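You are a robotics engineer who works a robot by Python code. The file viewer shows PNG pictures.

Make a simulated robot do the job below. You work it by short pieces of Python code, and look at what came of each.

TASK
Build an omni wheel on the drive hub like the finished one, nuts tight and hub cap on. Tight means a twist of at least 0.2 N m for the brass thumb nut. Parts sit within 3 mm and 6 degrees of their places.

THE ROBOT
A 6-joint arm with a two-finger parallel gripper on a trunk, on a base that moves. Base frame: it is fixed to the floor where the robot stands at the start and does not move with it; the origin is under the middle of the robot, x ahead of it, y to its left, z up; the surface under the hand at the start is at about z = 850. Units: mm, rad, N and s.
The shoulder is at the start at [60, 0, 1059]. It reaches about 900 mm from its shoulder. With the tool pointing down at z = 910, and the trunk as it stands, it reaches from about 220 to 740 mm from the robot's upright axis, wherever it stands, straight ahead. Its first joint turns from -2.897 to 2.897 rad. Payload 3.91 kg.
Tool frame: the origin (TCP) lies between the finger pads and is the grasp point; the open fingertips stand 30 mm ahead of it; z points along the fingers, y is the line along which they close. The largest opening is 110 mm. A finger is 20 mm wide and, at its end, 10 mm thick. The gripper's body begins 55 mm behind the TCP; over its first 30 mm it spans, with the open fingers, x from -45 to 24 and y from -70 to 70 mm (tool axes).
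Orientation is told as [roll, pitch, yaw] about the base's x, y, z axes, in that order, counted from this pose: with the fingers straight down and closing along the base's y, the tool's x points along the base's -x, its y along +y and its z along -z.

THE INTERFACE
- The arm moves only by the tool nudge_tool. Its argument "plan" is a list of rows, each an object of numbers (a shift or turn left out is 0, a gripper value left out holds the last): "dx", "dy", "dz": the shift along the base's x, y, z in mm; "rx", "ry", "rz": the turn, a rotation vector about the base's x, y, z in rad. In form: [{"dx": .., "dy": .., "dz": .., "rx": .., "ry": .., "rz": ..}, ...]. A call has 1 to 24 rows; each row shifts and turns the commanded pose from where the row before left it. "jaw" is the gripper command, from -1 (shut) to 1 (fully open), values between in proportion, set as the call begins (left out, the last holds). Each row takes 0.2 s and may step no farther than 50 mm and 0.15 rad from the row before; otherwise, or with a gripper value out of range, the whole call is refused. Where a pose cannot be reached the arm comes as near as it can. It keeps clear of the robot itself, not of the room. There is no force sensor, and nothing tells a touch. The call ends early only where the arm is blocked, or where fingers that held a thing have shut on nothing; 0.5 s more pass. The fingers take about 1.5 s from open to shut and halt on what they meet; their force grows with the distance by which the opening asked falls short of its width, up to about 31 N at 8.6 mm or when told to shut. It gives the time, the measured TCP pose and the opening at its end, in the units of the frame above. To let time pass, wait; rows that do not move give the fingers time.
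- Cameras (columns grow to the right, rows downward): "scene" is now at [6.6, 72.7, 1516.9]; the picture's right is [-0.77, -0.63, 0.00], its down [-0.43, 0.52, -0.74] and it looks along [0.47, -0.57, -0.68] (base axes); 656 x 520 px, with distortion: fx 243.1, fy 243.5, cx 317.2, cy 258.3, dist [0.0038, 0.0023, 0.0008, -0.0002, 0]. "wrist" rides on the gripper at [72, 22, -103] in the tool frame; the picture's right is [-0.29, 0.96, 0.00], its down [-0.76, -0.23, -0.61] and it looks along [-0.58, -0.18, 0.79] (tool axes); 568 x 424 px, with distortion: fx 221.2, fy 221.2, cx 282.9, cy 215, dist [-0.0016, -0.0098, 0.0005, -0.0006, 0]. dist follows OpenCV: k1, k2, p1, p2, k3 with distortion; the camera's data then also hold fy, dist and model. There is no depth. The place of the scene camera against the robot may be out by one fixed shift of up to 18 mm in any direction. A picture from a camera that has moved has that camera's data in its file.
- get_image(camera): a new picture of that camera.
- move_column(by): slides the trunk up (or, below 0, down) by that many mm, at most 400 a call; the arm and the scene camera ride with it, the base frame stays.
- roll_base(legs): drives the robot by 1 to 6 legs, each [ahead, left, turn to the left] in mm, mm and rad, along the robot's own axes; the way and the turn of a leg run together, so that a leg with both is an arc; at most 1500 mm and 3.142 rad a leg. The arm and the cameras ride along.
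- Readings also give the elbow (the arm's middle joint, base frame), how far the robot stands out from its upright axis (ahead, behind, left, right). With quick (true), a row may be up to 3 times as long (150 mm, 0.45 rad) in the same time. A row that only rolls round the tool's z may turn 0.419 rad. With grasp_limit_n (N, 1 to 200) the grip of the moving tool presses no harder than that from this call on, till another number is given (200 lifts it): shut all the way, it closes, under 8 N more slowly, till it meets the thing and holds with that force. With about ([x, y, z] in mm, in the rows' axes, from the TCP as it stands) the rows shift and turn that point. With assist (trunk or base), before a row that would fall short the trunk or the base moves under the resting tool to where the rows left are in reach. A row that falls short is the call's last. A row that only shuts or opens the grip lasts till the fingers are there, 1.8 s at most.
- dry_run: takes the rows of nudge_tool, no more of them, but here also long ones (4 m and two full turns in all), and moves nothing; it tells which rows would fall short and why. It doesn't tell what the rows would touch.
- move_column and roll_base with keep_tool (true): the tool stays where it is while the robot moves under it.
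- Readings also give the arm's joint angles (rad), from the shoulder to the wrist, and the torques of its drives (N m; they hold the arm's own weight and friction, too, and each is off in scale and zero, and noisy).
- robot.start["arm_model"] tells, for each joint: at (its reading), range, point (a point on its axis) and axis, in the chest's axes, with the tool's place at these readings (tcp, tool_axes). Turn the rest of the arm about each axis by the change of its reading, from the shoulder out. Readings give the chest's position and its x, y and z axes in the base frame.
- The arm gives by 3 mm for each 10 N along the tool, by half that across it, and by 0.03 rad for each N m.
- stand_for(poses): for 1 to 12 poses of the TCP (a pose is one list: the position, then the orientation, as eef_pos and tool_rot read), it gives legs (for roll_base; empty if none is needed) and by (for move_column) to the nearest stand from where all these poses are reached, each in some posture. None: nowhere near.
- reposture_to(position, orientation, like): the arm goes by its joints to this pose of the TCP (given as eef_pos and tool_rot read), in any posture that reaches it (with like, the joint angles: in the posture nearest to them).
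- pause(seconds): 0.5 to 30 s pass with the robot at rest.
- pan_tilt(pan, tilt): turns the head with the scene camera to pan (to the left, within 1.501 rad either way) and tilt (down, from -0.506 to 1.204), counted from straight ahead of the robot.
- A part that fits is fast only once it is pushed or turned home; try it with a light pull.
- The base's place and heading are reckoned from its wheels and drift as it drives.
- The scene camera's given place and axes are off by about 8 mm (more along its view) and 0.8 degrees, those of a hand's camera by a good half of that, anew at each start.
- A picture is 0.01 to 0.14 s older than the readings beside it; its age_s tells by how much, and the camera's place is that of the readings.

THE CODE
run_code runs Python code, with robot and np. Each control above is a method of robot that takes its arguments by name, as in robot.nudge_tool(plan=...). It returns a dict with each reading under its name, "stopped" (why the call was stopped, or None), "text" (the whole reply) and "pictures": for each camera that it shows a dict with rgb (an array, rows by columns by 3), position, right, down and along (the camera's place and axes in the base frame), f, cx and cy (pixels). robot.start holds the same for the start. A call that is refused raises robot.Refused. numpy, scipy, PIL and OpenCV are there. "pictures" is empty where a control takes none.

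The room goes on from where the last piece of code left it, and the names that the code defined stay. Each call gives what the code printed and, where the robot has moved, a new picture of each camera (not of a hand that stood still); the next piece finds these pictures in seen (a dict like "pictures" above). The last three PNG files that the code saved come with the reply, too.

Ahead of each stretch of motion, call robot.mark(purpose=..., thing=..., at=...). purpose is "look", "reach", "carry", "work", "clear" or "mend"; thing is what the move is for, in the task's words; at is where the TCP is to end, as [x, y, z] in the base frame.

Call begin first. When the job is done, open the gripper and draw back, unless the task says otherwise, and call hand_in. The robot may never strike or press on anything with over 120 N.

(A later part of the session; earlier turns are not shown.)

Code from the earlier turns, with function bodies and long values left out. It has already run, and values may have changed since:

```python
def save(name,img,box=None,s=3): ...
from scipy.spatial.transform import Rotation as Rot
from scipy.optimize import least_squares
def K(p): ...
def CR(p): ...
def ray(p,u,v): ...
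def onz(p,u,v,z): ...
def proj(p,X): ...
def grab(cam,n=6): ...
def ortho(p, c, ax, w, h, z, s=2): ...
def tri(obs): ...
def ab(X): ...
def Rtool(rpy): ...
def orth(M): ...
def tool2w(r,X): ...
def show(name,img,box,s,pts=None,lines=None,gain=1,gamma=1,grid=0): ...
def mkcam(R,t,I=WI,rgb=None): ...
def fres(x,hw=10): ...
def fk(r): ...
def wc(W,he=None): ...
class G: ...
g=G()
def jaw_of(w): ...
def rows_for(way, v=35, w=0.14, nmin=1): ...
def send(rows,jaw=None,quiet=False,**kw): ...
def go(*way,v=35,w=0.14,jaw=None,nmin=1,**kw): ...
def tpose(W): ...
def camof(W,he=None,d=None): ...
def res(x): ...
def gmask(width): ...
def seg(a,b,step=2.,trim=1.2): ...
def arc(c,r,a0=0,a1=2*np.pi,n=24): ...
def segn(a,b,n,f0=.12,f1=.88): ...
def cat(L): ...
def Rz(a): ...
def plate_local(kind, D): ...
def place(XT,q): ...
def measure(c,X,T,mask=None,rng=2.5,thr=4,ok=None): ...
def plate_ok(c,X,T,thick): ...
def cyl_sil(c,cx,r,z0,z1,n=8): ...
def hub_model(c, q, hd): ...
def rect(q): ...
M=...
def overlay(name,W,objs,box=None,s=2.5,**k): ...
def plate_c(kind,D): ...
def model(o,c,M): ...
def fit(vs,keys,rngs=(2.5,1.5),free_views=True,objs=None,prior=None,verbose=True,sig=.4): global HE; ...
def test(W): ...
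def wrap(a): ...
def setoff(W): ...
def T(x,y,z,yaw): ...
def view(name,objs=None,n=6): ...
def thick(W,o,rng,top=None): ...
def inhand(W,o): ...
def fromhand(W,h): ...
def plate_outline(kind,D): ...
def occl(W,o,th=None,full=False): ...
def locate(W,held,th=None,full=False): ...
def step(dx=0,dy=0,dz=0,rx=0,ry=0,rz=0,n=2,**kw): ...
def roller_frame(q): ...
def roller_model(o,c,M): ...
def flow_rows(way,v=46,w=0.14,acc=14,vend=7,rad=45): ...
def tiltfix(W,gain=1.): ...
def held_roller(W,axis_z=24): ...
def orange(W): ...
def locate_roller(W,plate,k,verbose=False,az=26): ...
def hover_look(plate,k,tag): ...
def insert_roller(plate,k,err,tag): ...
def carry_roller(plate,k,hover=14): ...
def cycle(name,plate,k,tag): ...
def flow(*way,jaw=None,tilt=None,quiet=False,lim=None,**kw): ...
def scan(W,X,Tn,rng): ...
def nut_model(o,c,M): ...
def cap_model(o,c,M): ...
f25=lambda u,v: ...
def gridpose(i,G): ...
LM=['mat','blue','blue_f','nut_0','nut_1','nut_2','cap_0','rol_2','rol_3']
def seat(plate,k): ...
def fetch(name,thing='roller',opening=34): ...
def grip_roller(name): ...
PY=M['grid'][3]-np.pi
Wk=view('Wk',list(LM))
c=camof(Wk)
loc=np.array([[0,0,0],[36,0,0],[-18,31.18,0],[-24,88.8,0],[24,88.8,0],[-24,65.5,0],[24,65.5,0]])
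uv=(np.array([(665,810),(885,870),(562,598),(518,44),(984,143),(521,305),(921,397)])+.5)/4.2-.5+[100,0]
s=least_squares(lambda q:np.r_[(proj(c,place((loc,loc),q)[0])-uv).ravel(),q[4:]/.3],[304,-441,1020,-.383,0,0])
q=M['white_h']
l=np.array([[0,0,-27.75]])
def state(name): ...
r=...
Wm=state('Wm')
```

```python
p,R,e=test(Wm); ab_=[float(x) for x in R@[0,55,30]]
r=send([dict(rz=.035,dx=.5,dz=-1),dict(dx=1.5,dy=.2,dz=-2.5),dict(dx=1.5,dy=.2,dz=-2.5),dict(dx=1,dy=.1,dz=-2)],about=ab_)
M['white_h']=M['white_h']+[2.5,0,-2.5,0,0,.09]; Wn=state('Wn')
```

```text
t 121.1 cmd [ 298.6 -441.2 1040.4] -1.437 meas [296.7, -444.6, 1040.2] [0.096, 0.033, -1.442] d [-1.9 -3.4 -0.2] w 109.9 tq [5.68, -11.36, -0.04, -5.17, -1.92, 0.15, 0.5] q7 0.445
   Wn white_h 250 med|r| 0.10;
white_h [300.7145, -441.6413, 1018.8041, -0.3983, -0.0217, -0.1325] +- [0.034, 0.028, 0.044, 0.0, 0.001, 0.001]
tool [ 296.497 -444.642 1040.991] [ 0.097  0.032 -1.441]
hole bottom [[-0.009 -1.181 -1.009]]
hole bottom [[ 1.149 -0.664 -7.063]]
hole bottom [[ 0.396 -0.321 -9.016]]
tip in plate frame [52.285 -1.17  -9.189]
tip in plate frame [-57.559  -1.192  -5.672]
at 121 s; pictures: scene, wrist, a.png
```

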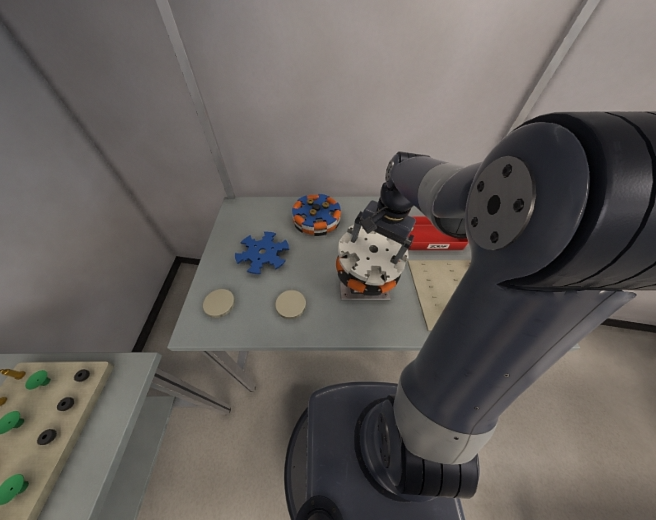

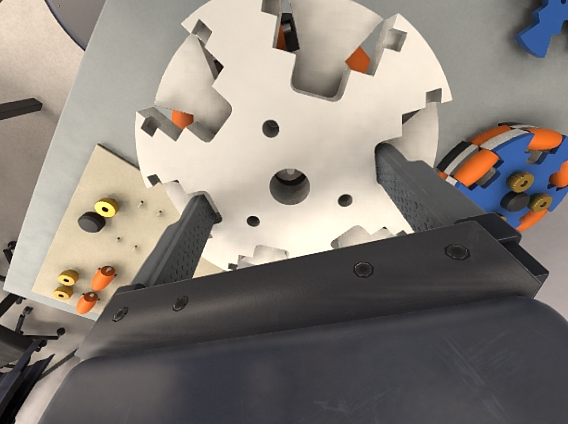

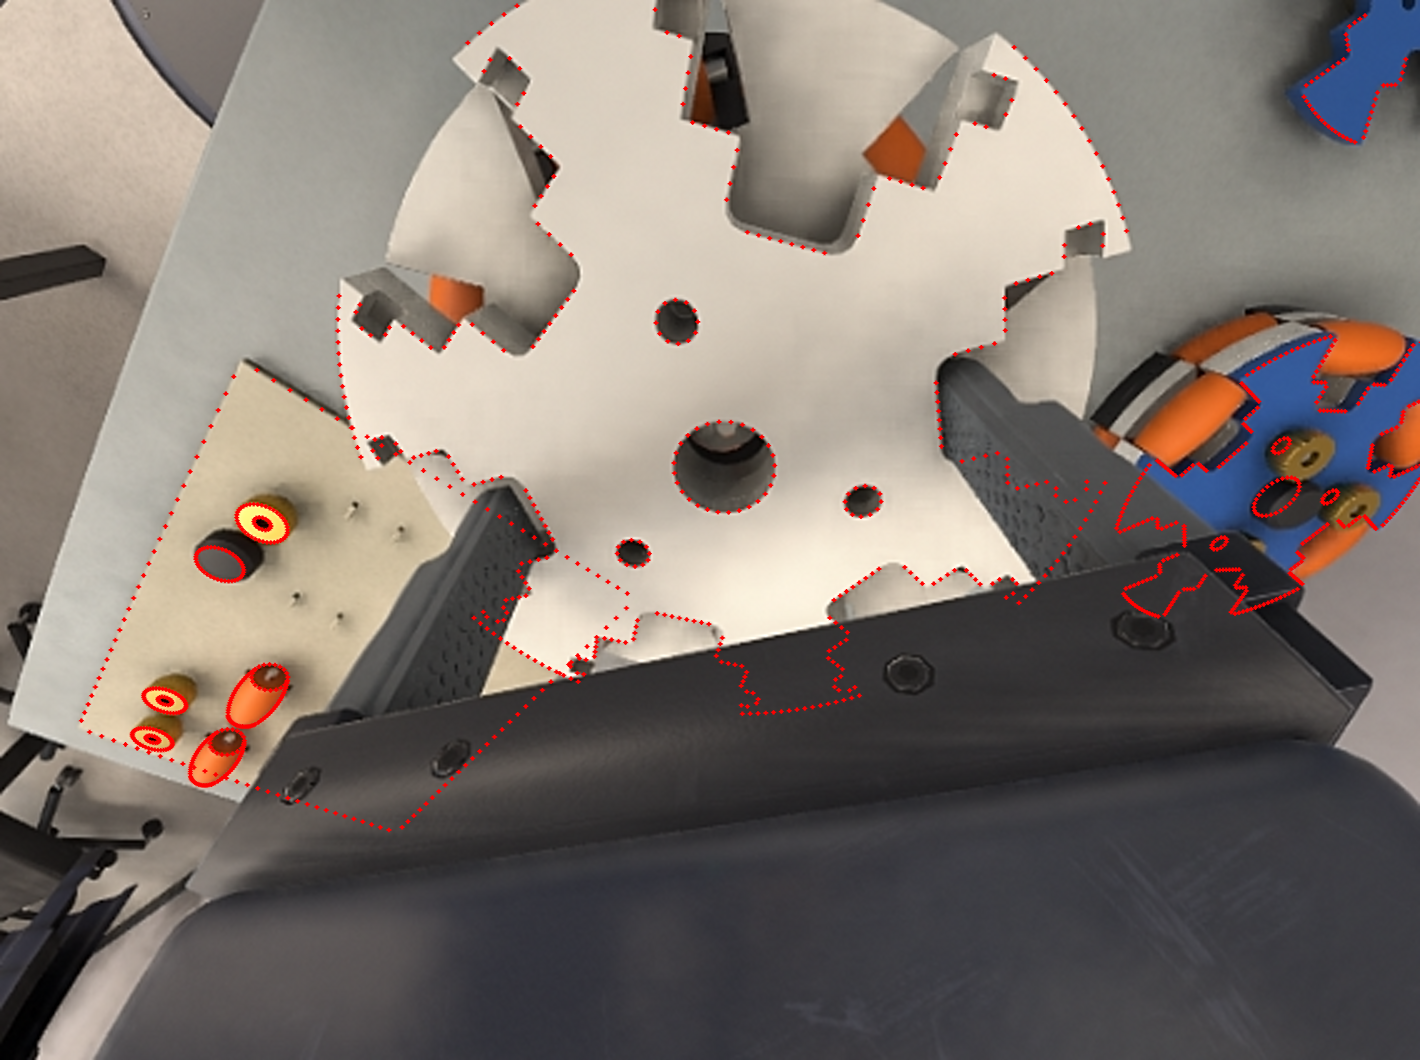

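```python
r=send([dict(dx=2.7,dy=.4,dz=-.3),dict(dx=2.6,dy=.4,dz=-.3),{}],jaw=-1); Wo=state('Wo')
```

```text
t 122.0 cmd [ 302.  -443.8 1039.6] -1.442 meas [300.2, -444.3, 1041.7] [0.096, 0.029, -1.437] d [-1.8 -0.5  2.1] w 103.6 tq [3.54, -10.82, -0.25, -5.09, -1.05, -0.07, 0.54] q7 0.449
   Wo white_h 247 med|r| 0.10;
white_h [300.6285, -441.5727, 1018.3958, -0.3957, -0.0223, -0.139] +- [0.033, 0.027, 0.046, 0.0, 0.001, 0.001]
tool [ 299.44  -444.277 1041.159] [ 0.097  0.03  -1.436]
hole bottom [[ 0.088 -1.04  -1.169]]
hole bottom [[ 1.157 -0.626 -7.511]]
hole bottom [[ 0.566 -0.347 -9.56 ]]
tip in plate frame [52.171 -1.176 -9.222]
tip in plate frame [-51.354  -1.455  -5.3  ]
at 122 s; pictures: scene, wrist, a.png
```

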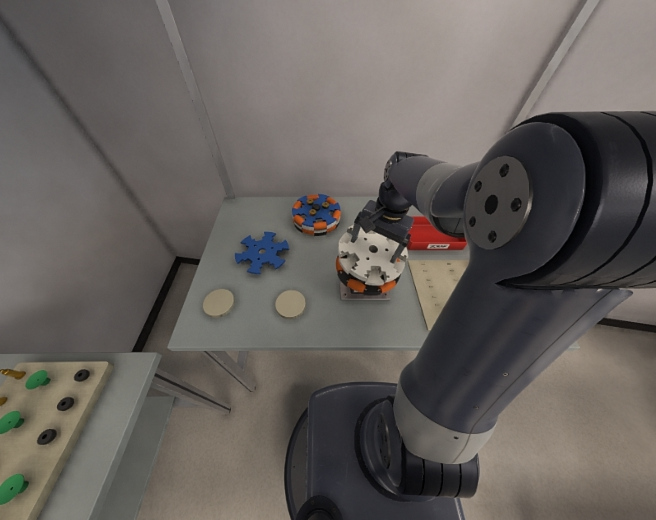

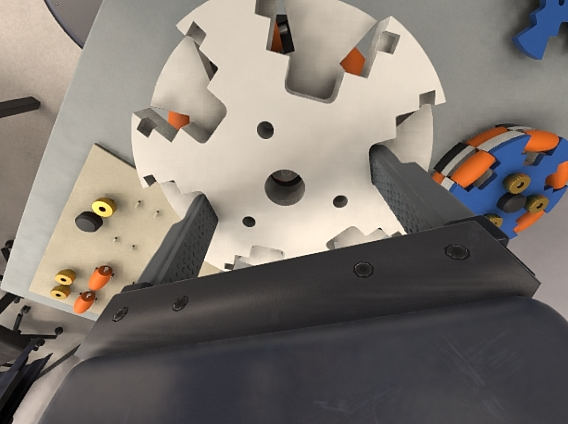

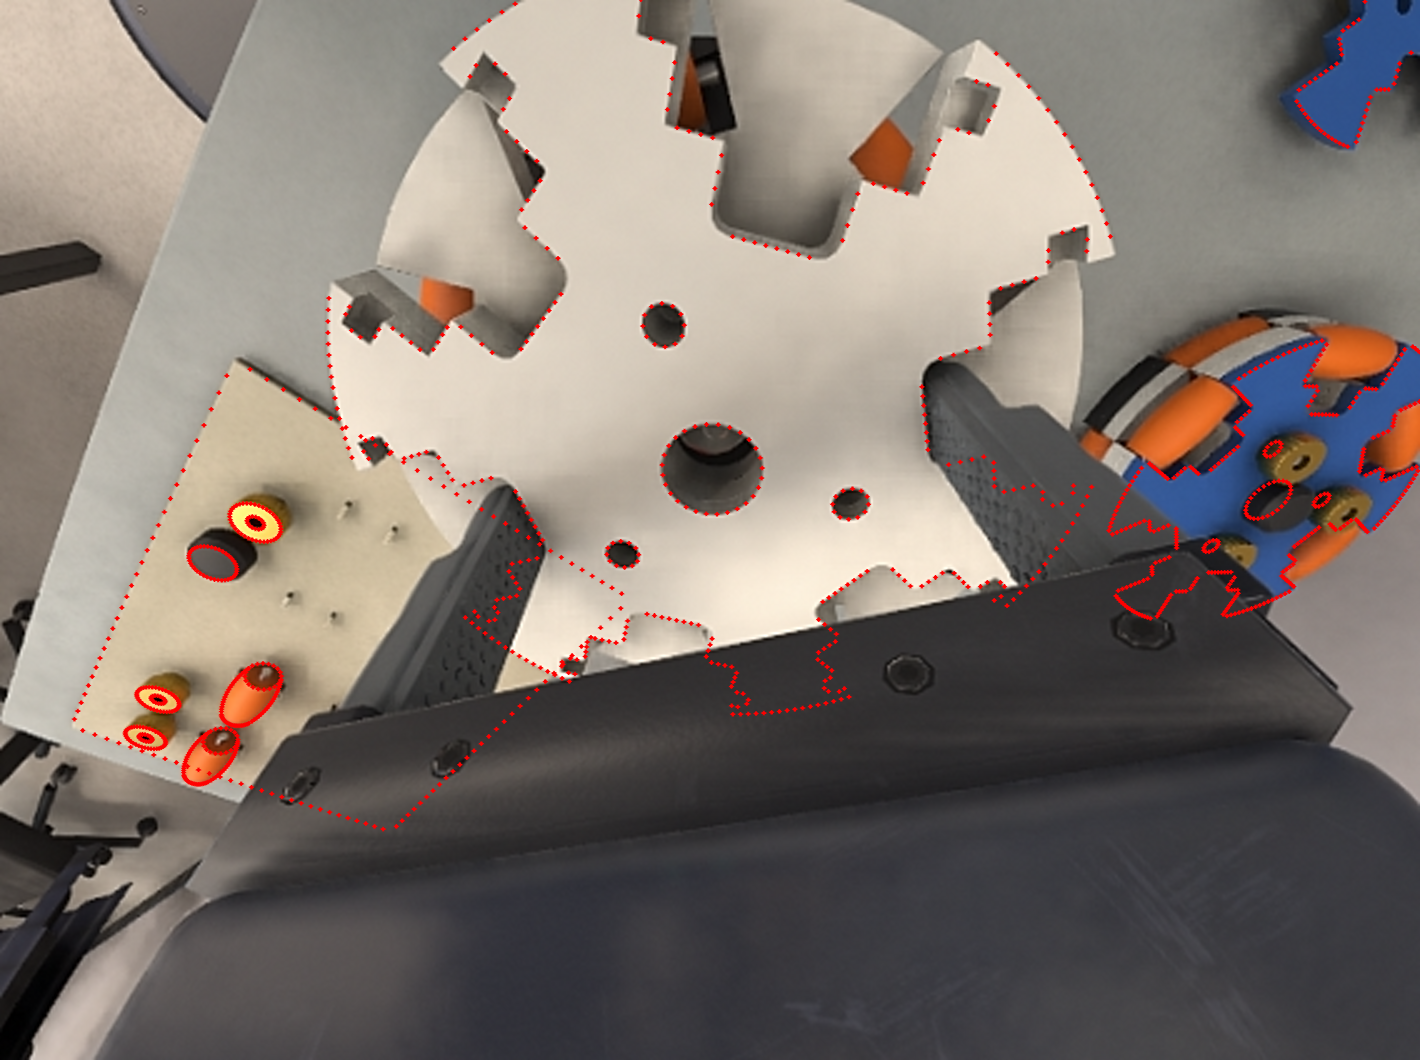

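```python
p,R,e=test(Wo); q=M['white_h']; l=np.array([[0,0,-25.]]); B=place((l,l),q)[0][0]; h=inhand(Wo,'white_h')
r=send([dict(rx=.022/4,ry=.128/4,rz=.012/4,dx=.1,dy=.15,dz=-.5)]*4,about=[float(x) for x in B-p])
Wp=view('Wp',n=1); M['white_h']=fromhand(Wp,h); Wp=state('Wp')
```

```text
t 123.1 cmd [ 300.6 -443.7 1039.7] -1.425 meas [306.4, -444.4, 1035.9] [-0.04, 0.072, -1.44] d [ 5.8 -0.7 -3.8] w 103.6 tq [2.65, -15.38, -0.1, -7.78, -0.64, -0.29, 0.24] q7 0.552
   Wp white_h 238 med|r| 0.11;
white_h [303.5779, -442.1736, 1012.2463, -0.3906, 0.0007, 0.0018] +- [0.033, 0.027, 0.048, 0.0, 0.001, 0.001]
tool [ 305.607 -445.387 1034.869] [-0.04   0.071 -1.438]
hole bottom [[ -0.444  -0.888 -12.572]]
hole bottom [[ -0.072  -0.599 -12.472]]
hole bottom [[ -0.508  -0.421 -12.467]]
tip in plate frame [52.17  -1.195 -9.239]
tip in plate frame [-51.356  -1.448  -5.312]
at 123 s; pictures: scene, wrist, a.png
```

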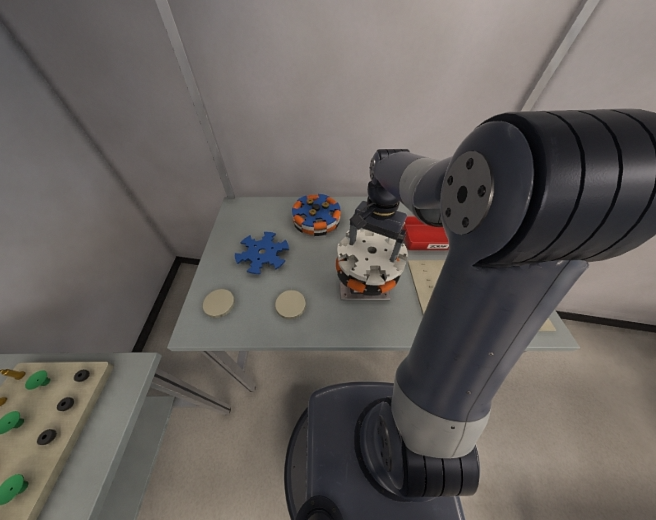

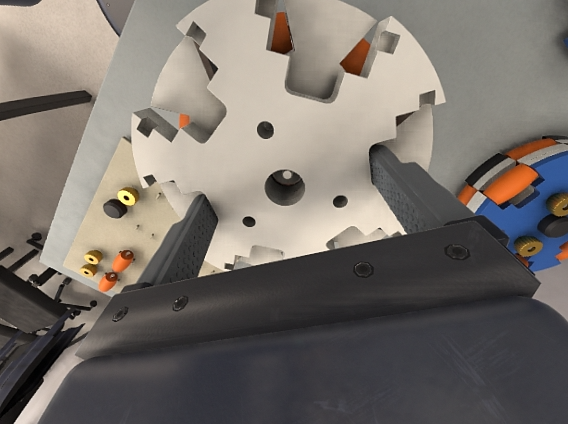

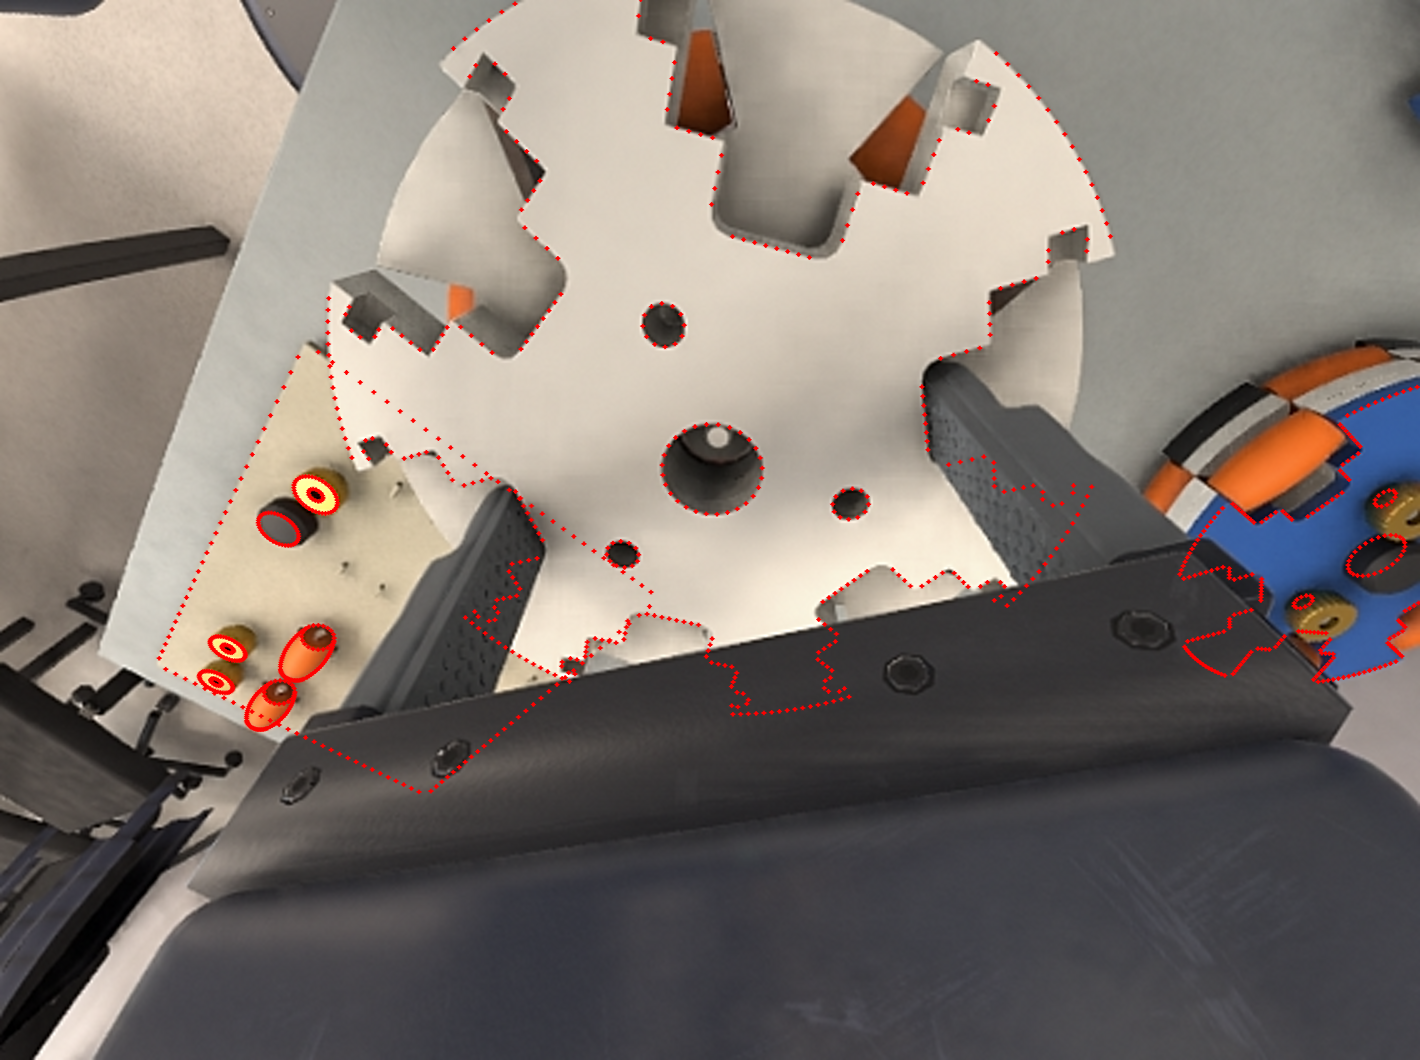

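```python
S=grab('scene'); show('b.png',S['rgb'],(320,200,430,310),9); h=inhand(Wp,'white_h')
send([dict(dx=.6,dy=.9,dz=-1.5,rz=.005),dict(dz=-3),dict(dz=-4),dict(dz=-4)])
lag=g.r['eef_pos'][2]-g.p[2]
if lag<3:
    send([dict(dz=-6),dict(dz=-7),dict(dz=-6),dict(dz=-4),dict(dz=-3)])
Wq=view('Wq',n=1); M['white_h']=fromhand(Wq,h); Wq=state('Wq')
```

```text
t 124.8 cmd [ 307.  -443.5 1023.4] -1.435 meas [305.4, -446.6, 1024.2] [-0.038, 0.07, -1.43] d [-1.6 -3.1  0.8] w 103.6 tq [2.46, -15.47, -0.08, -6.88, -0.03, 0.17, 0.16] q7 0.543
t 126.0 cmd [ 307.  -443.5  997.4] -1.435 meas [305.3, -445.5, 999.7] [-0.038, 0.071, -1.43] d [-1.7 -2.   2.3] w 103.6 tq [1.44, -13.29, -0.11, -5.57, -0.48, 0.21, 0.36] q7 0.541
   Wq white_h 229 med|r| 0.13;
white_h [303.6101, -442.2778, 976.4682, -0.3822, 0.0007, -0.0003] +- [0.039, 0.028, 0.05, 0.001, 0.001, 0.001]
tool [ 305.616 -445.51   999.106] [-0.037  0.072 -1.43 ]
hole bottom [[ -0.24   -0.711 -48.282]]
hole bottom [[ -0.283  -0.744 -48.259]]
hole bottom [[ -0.233  -0.764 -48.304]]
tip in plate frame [52.168 -1.216 -9.216]
tip in plate frame [-51.358  -1.468  -5.311]
at 126 s; pictures: scene, wrist, b.png, a.png
```

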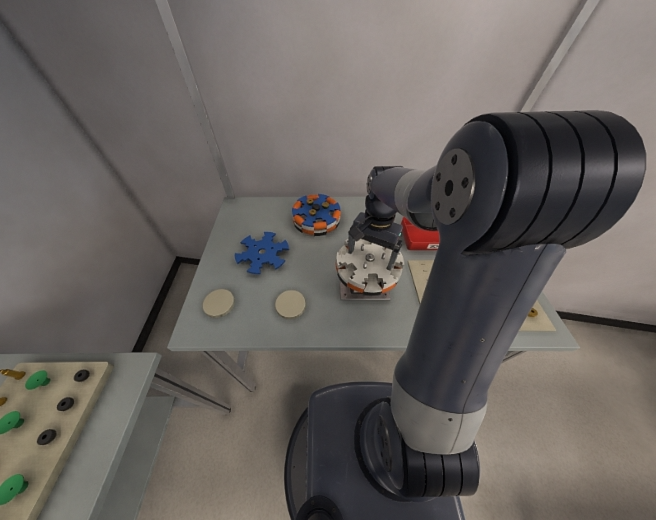

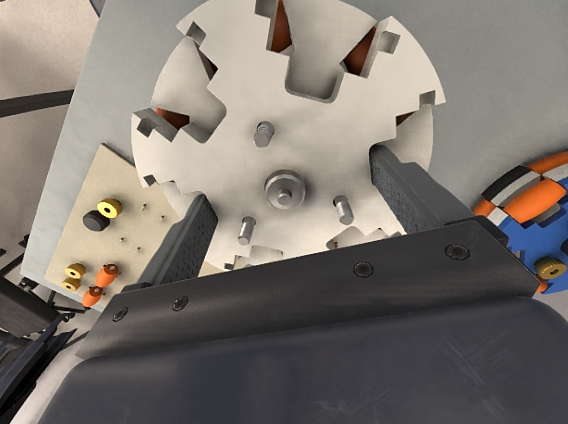

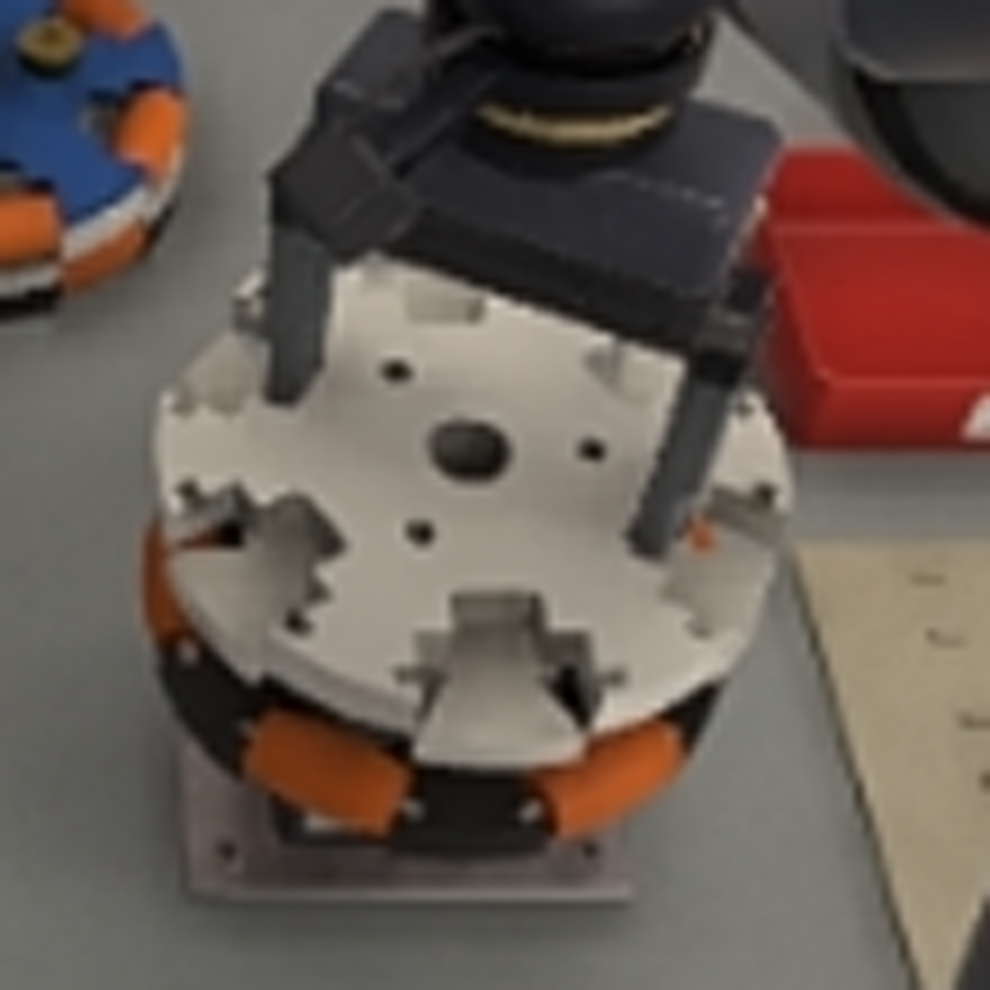

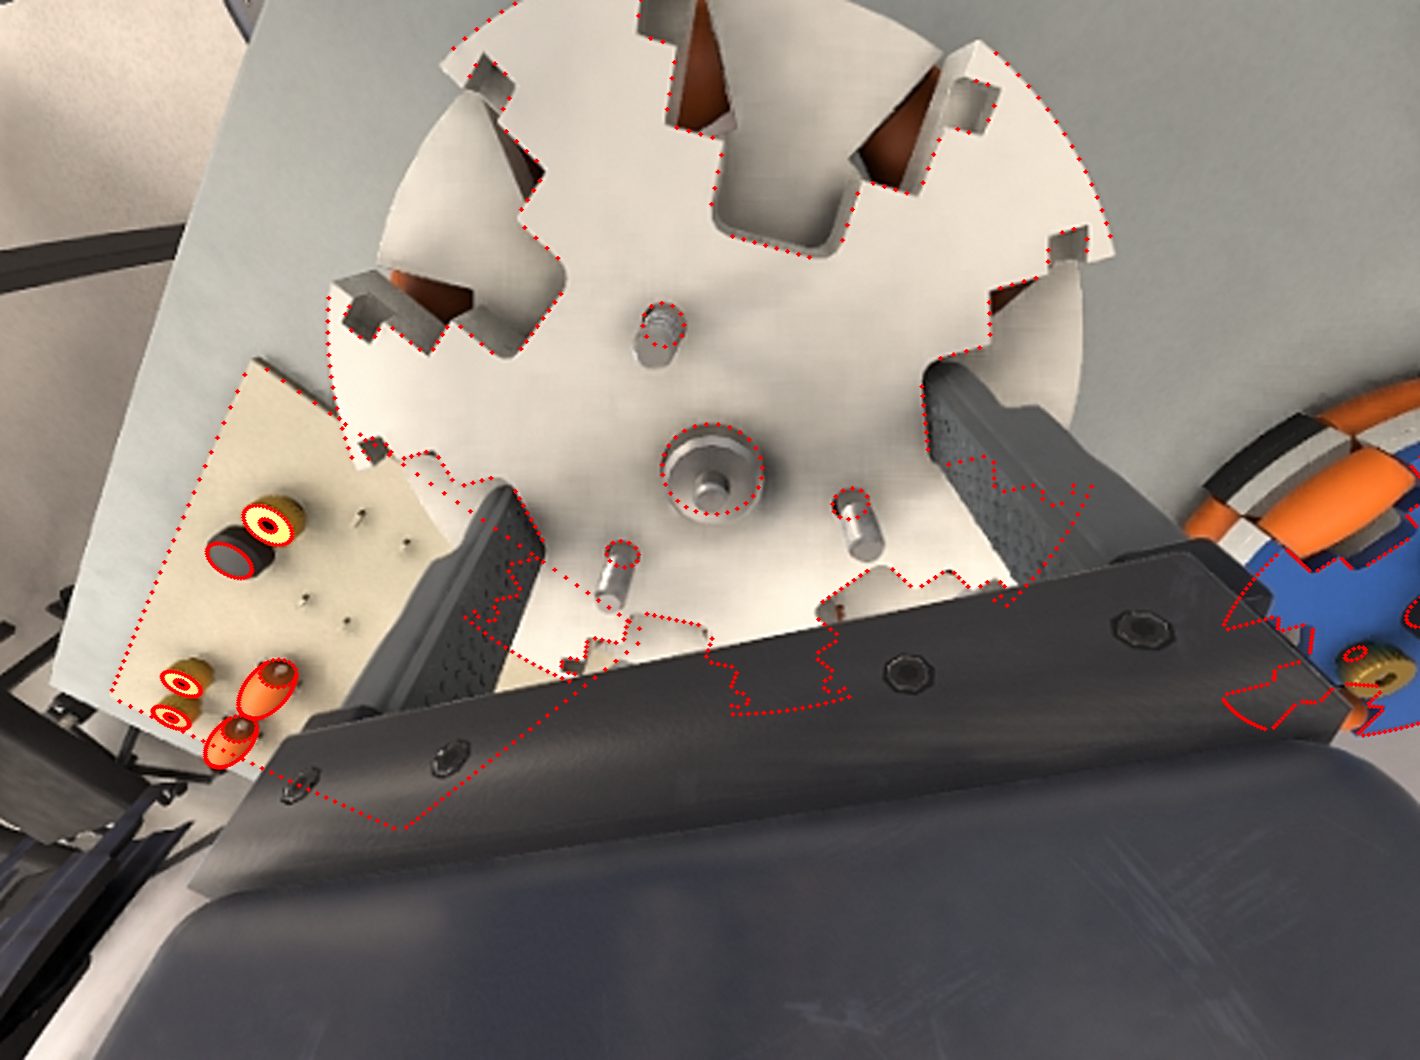

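```python
M['white_w']=np.r_[M['white_h'][:4]]; setoff(Wq)
robot.mark(purpose='clear',thing='white plate',at=[305.,-445.,1048.])
send([{}],jaw=1); assert g.r['grip_width']>108
t=Rz(-1.43)@np.array([.038,-.071,0])/3
send([dict(dz=6),dict(dz=12)]+[dict(dz=d,rx=float(t[0]),ry=float(t[1])) for d in (12,12,8)])
Wr=view('Wr',list(LM)+['white_w']); fit(['Wr'],['white_w'],rngs=(4,2,1.2)); setoff(Wr)
overlay('a.png',Wr,['white_w']+['rol_s%d'%k for k in range(6)],(130,10,430,280),4.5);
```

```text
est [ 305.62 -445.51  999.11] [-0.0374, 0.0716, -1.4296] off [ 0.316 -0.01  -0.594  0.   ]
t 127.4 cmd [ 305.3 -445.5  999.7] -1.43 meas [306.0, -443.9, 998.0] [-0.038, 0.071, -1.43] d [ 0.7  1.6 -1.7] w 110.2 tq [1.19, -12.82, -0.15, -5.97, 0.01, 0.0, 0.29] q7 0.543
t 128.8 cmd [ 305.3 -445.5 1049.7] -1.43 meas [304.1, -445.8, 1047.8] [0.001, 0.003, -1.426] d [-1.2 -0.3 -1.9] w 110.2 tq [1.13, -11.71, -0.21, -6.39, -0.01, 0.09, 0.24] q7 0.545
   Wr mat 77 med|r| 0.15;   Wr blue 18 med|r| 0.15;   Wr blue_f 108 med|r| 0.18;   Wr nut_0 56 med|r| 0.14;   Wr nut_1 56 med|r| 0.11;   Wr nut_2 56 med|r| 0.15;   Wr cap_0 40 med|r| 0.09;   Wr rol_2 80 med|r| 0.14;   Wr rol_3 79 med|r| 0.15;   Wr white_w 324 med|r| 0.10;
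white_w [303.3835, -442.1045, 976.4236, -0.3826] +- [0.175, 0.095, 0.095, 0.001]
Wr [-0.0819, 0.2032, 0.2814, -0.0016, -0.0, -0.0011] +- [0.2019, 0.1372, 0.0779, 0.0007, 0.0004, 0.0002]
est [ 304.51 -445.44 1047.9 ] [-0.0001, 0.0006, -1.4282] off [-0.794  0.064 -1.799  0.002]
at 129 s; pictures: scene, wrist, a.png
```

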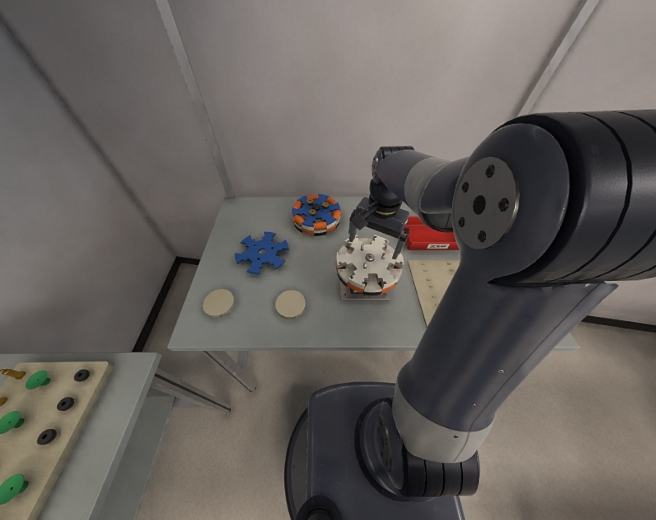

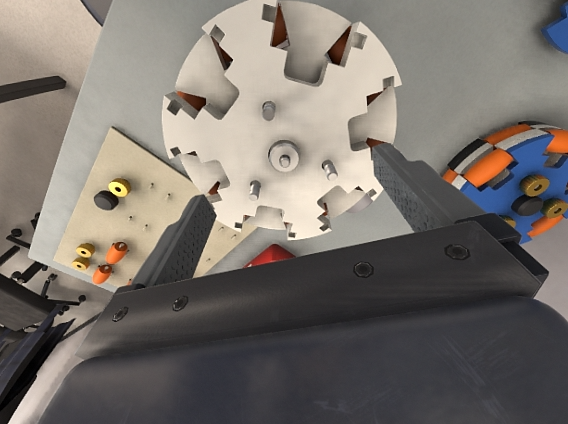

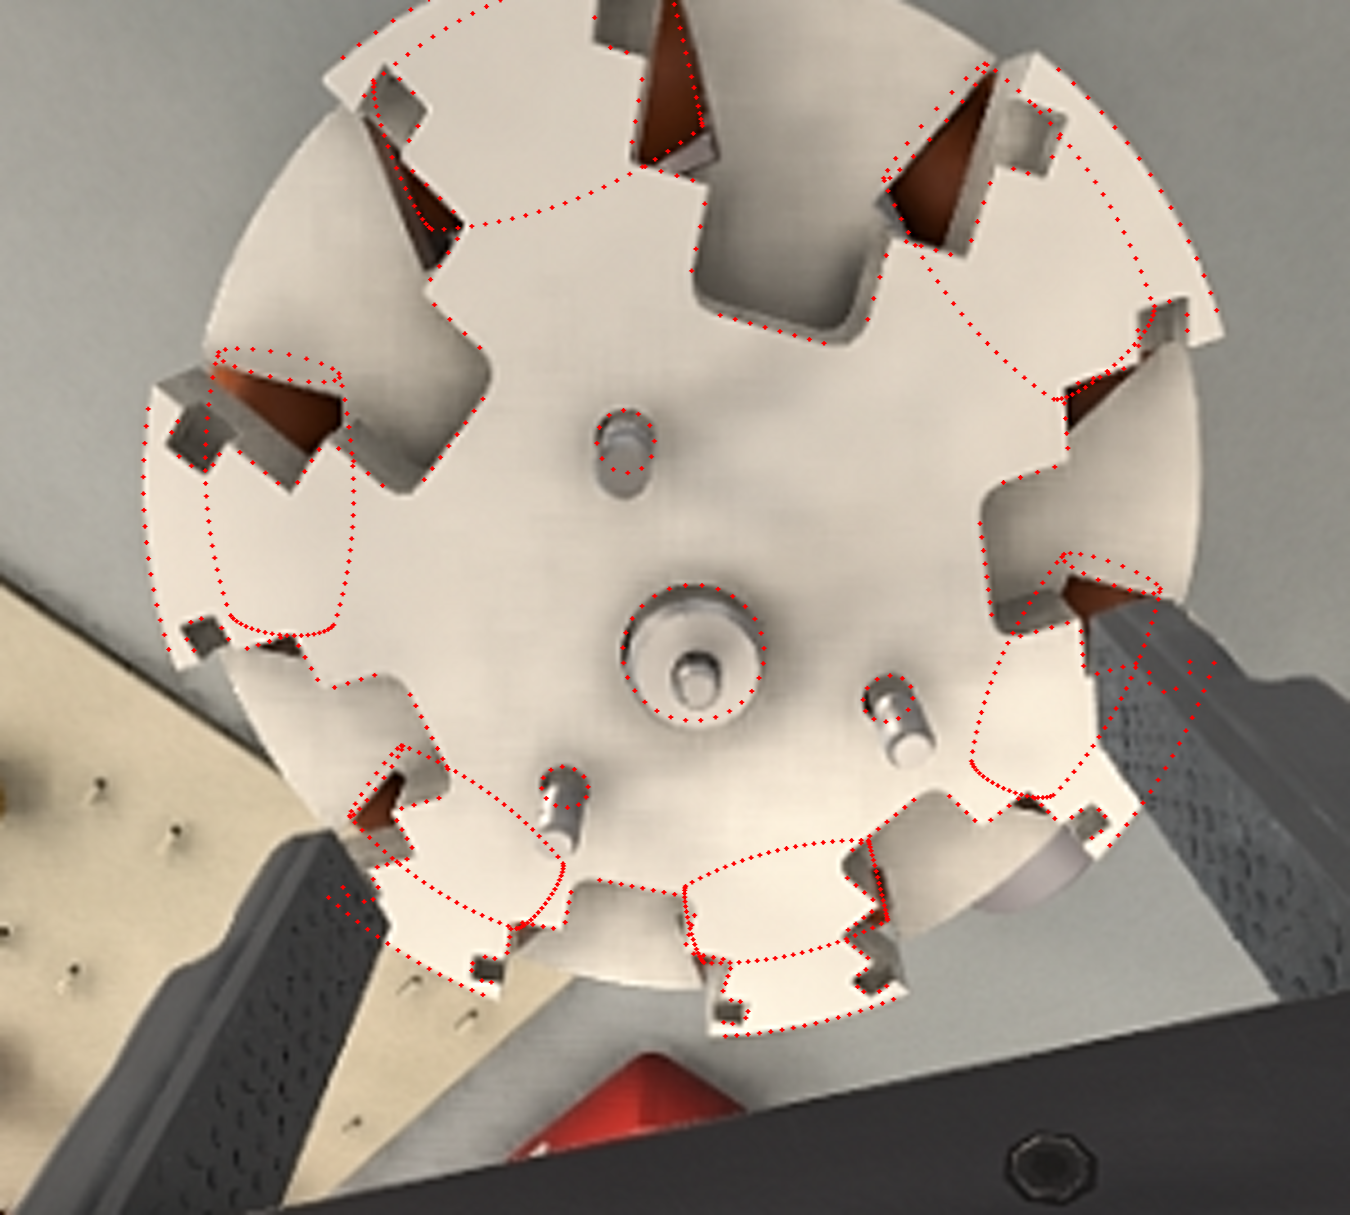

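```python
g.poff[:3]+=[1.5,1,-3.8]; g.hoff[:3]+=[1.5,1,-3.8]; g.poff[3]=g.hoff[3]=.002; print(g.poff,g.hoff)
def fetch(name,release=True):
    q=M[name]; p=g.p+g.off[:3]; y0=g.yaw
    d=p[:2]-q[:2]; c=M['hub'][:2]-q[:2]; t=np.clip(c@d/(d@d),0,1); near=np.linalg.norm(c-t*d)
    u=d/np.linalg.norm(d); s_in=c@u-np.sqrt(max(135**2-(c@c-(c@u)**2),0)); f=float(np.clip((s_in-15)/np.linalg.norm(d),0.05,.8)); m=q[:2]+f*d
    zc=p[2]; pre=[]
    if release:
        assert g.r['grip_width']<28
        robot.mark(purpose='clear',thing='roller',at=[float(p[0]),float(p[1]),float(p[2]+40)])
        send([{}],jaw=jaw_of(34)); assert abs(g.r['grip_width']-34)<2
        zc=max(1050,p[2]+44) if near<76 else p[2]+44
        pre=[T(p[0],p[1],p[2]+22,y0),T(p[0],p[1],zc,y0)]
    robot.mark(purpose='reach',thing='roller',at=[float(q[0]),float(q[1]),891.5]); g.off=g.poff.copy()
    flow(*pre,T(m[0],m[1],zc,y0+(PY-y0)*.4),T(q[0],q[1],950,PY),T(q[0],q[1],907,PY),jaw=jaw_of(34))
    grip_roller(name)
fetch('rol_2',False); carry_roller('white_w',0); W,err=hover_look('white_w',0,'w0')
overlay('a.png',W,['white_w','rol_h']);
```

```text
[-1.477 -1.89  -2.744  0.002] [-0.341 -1.132 -1.685  0.002]
t 132.2 cmd [ -33.4 -620.7  909.7] -2.48 meas [-32.2, -621.3, 907.4] [-0.005, -0.003, -2.476] d [ 1.2 -0.6 -2.3] w 34.7 tq [1.73, -18.29, -0.32, -5.18, 0.0, -0.05, 0.23] q7 0.756
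est [ -32.73 -621.43  907.01] [-0.0067, -0.0024, -2.4764] off [ 0.68  -0.754 -2.729  0.004]
roller fit 79 0.09 d [-0.376 -0.209 -0.562]
t 133.2 cmd [ -35.6 -621.8  894.2] -2.482 meas [-36.3, -621.8, 893.0] [-0.007, -0.002, -2.483] d [-0.7  0.  -1.2] w 34.7 tq [1.84, -18.1, -0.16, -5.15, 0.03, -0.02, 0.15] q7 0.759
t 134.0 cmd [ -35.6 -621.8  894.2] -2.482 meas [-36.3, -621.7, 892.7] [-0.007, -0.002, -2.483] d [-0.7  0.1 -1.5] w 24.1 tq [1.65, -18.6, -0.07, -5.06, -0.01, -0.02, 0.22] q7 0.759
t 138.0 cmd [ 382.9 -429.7 1018.1] -1.432 meas [382.2, -431.0, 1017.5] [-0.005, -0.001, -1.433] d [-0.7 -1.3 -0.6] w 24.1 tq [1.71, -14.82, -0.28, -5.88, 0.06, 0.06, 0.17] q7 0.71
est [ 382.38 -429.93 1017.37] [-0.0038, 0.0005, -1.4344] off [-0.553 -0.204 -0.734 -0.003]
roller in hand [ 0.641 -0.407 26.334] pitch -0.003 | from seat [-0.803  1.507 14.619 -0.003] | d [ 0.422  0.751 -0.204]
at 138 s; pictures: scene, wrist, a.png
```

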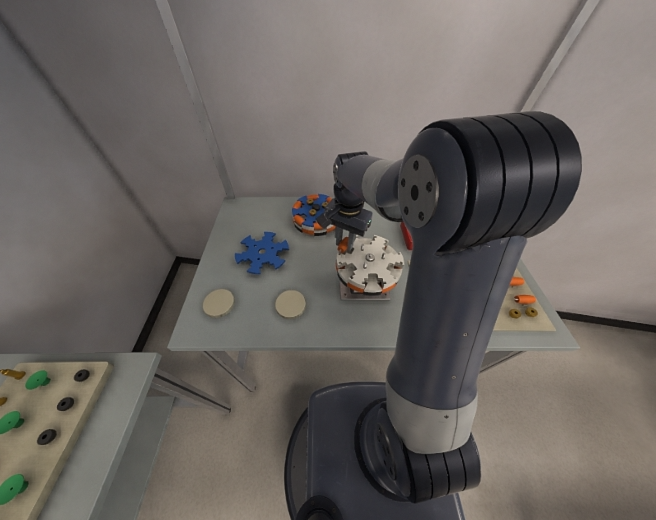

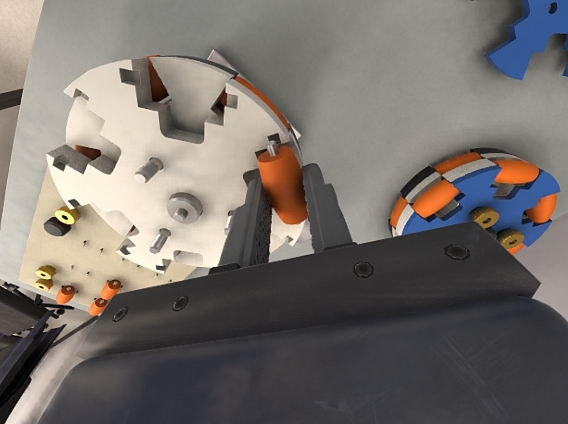

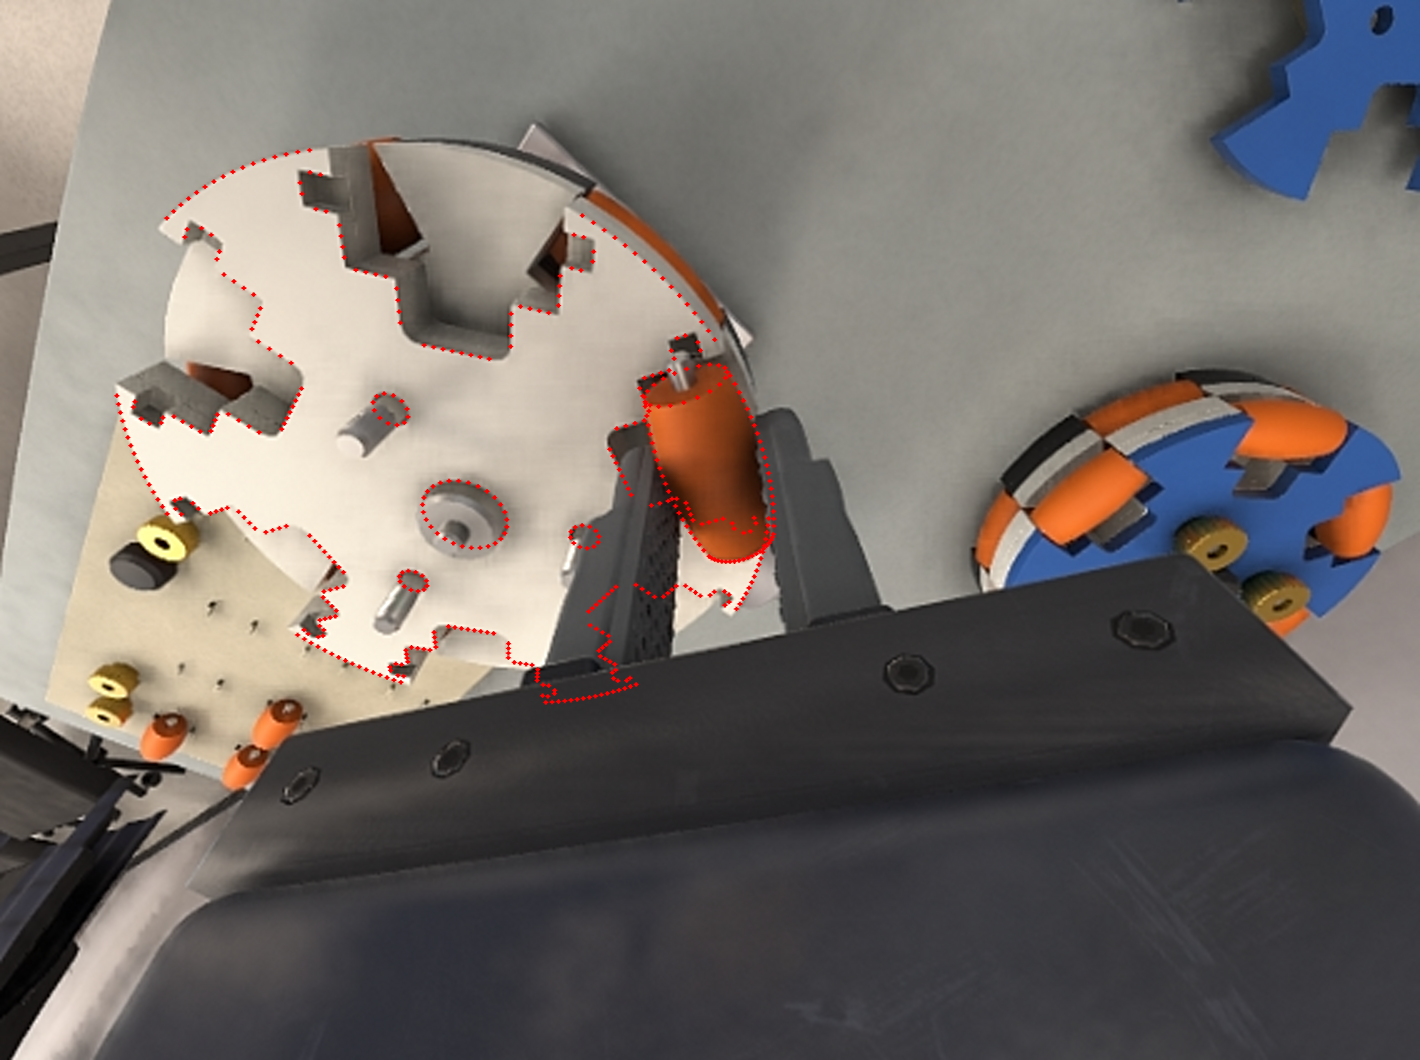

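```python
W,e=insert_roller('white_w',0,err,'w0'); overlay('w0.png',W,['rol_h'],(0,30,380,320),3); assert e[2]<-1.5 and abs(M['rol_h'][4])<.04
cycle('rol_6','white_w',1,'w1')
```

```text
t 139.4 cmd [ 383.7 -431.2  999.9] -1.429 meas [384.5, -431.8, 999.2] [-0.005, -0.002, -1.433] d [ 0.8 -0.6 -0.7] w 24.1 tq [0.48, -13.69, -0.17, -5.03, 0.17, -0.19, 0.25] q7 0.712
est [ 383.76 -430.54  999.81] [-0.0035, 0.0004, -1.4332] off [ 0.03   0.697 -0.075 -0.004]
roller in hand [ 0.817 -0.331 25.928] pitch -0.003 | from seat [ 0.644  1.085 -2.535 -0.004] | d [-0.619  0.52   0.071]
t 140.3 cmd [ 383.7 -431.2  999.9] -1.429 meas [384.3, -430.1, 998.5] [-0.007, -0.001, -1.433] d [ 0.6  1.1 -1.4] w 34.2 tq [2.12, -15.46, -0.17, -5.58, 0.0, 0.01, 0.2] q7 0.712
t 144.4 cmd [   2.6 -670.7  909.7] -2.482 meas [0.7, -670.1, 908.9] [-0.001, 0.001, -2.487] d [-1.9  0.6 -0.8] w 34.2 tq [1.17, -20.09, -0.28, -5.41, -0.03, -0.06, 0.25] q7 0.836
est [   1.72 -671.44  907.96] [-0.002, 0.001, -2.4854] off [-0.924 -0.743 -1.768 -0.003]
roller fit 80 0.09 d [ 0.411 -1.109 -0.554]
t 145.4 cmd [   4.2 -670.7  893.3] -2.475 meas [3.8, -670.3, 891.7] [-0.004, 0.002, -2.476] d [-0.4  0.4 -1.6] w 34.2 tq [1.76, -20.39, -0.26, -5.16, 0.03, -0.04, 0.22] q7 0.833
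t 146.2 cmd [   4.2 -670.7  893.3] -2.475 meas [4.4, -671.3, 890.7] [-0.004, 0.002, -2.476] d [ 0.2 -0.6 -2.6] w 23.7 tq [1.49, -19.92, -0.09, -5.34, 0.05, 0.06, 0.21] q7 0.833
t 150.2 cmd [ 333.7 -367.2 1017.6] -3.524 meas [335.2, -367.6, 1017.0] [0.0, -0.006, 2.759] d [ 1.5 -0.4 -0.6] w 23.7 tq [1.77, -10.95, -0.04, -5.7, 0.01, -0.06, 0.23] q7 2.838
est [ 335.19 -369.24 1016.69] [-0.0004, -0.005, 2.7593] off [ 1.49  -2.021 -0.948 -0.   ]
roller in hand [-0.863 -0.472 26.44 ] pitch 0.014 | from seat [ 1.193 -0.533 13.827 -0.002] | d [ 0.397 -1.398 -0.161]
t 151.6 cmd [ 332.5 -366.7 1000.2] -3.522 meas [331.1, -366.9, 1000.7] [0.0, -0.006, 2.761] d [-1.4 -0.2  0.5] w 23.7 tq [1.66, -11.02, -0.27, -5.2, -0.22, 0.12, 0.28] q7 2.833
est [ 332.88 -368.52 1000.18] [-0.0009, -0.0048, 2.7591] off [ 0.373 -1.832 -0.03  -0.002]
roller in hand [-0.617 -0.435 26.201] pitch 0.007 | from seat [-0.891  0.071 -2.444 -0.004] | d [ 1.352 -0.996 -0.193]
at 152 s; pictures: scene, wrist, w0.png, w1.png
```

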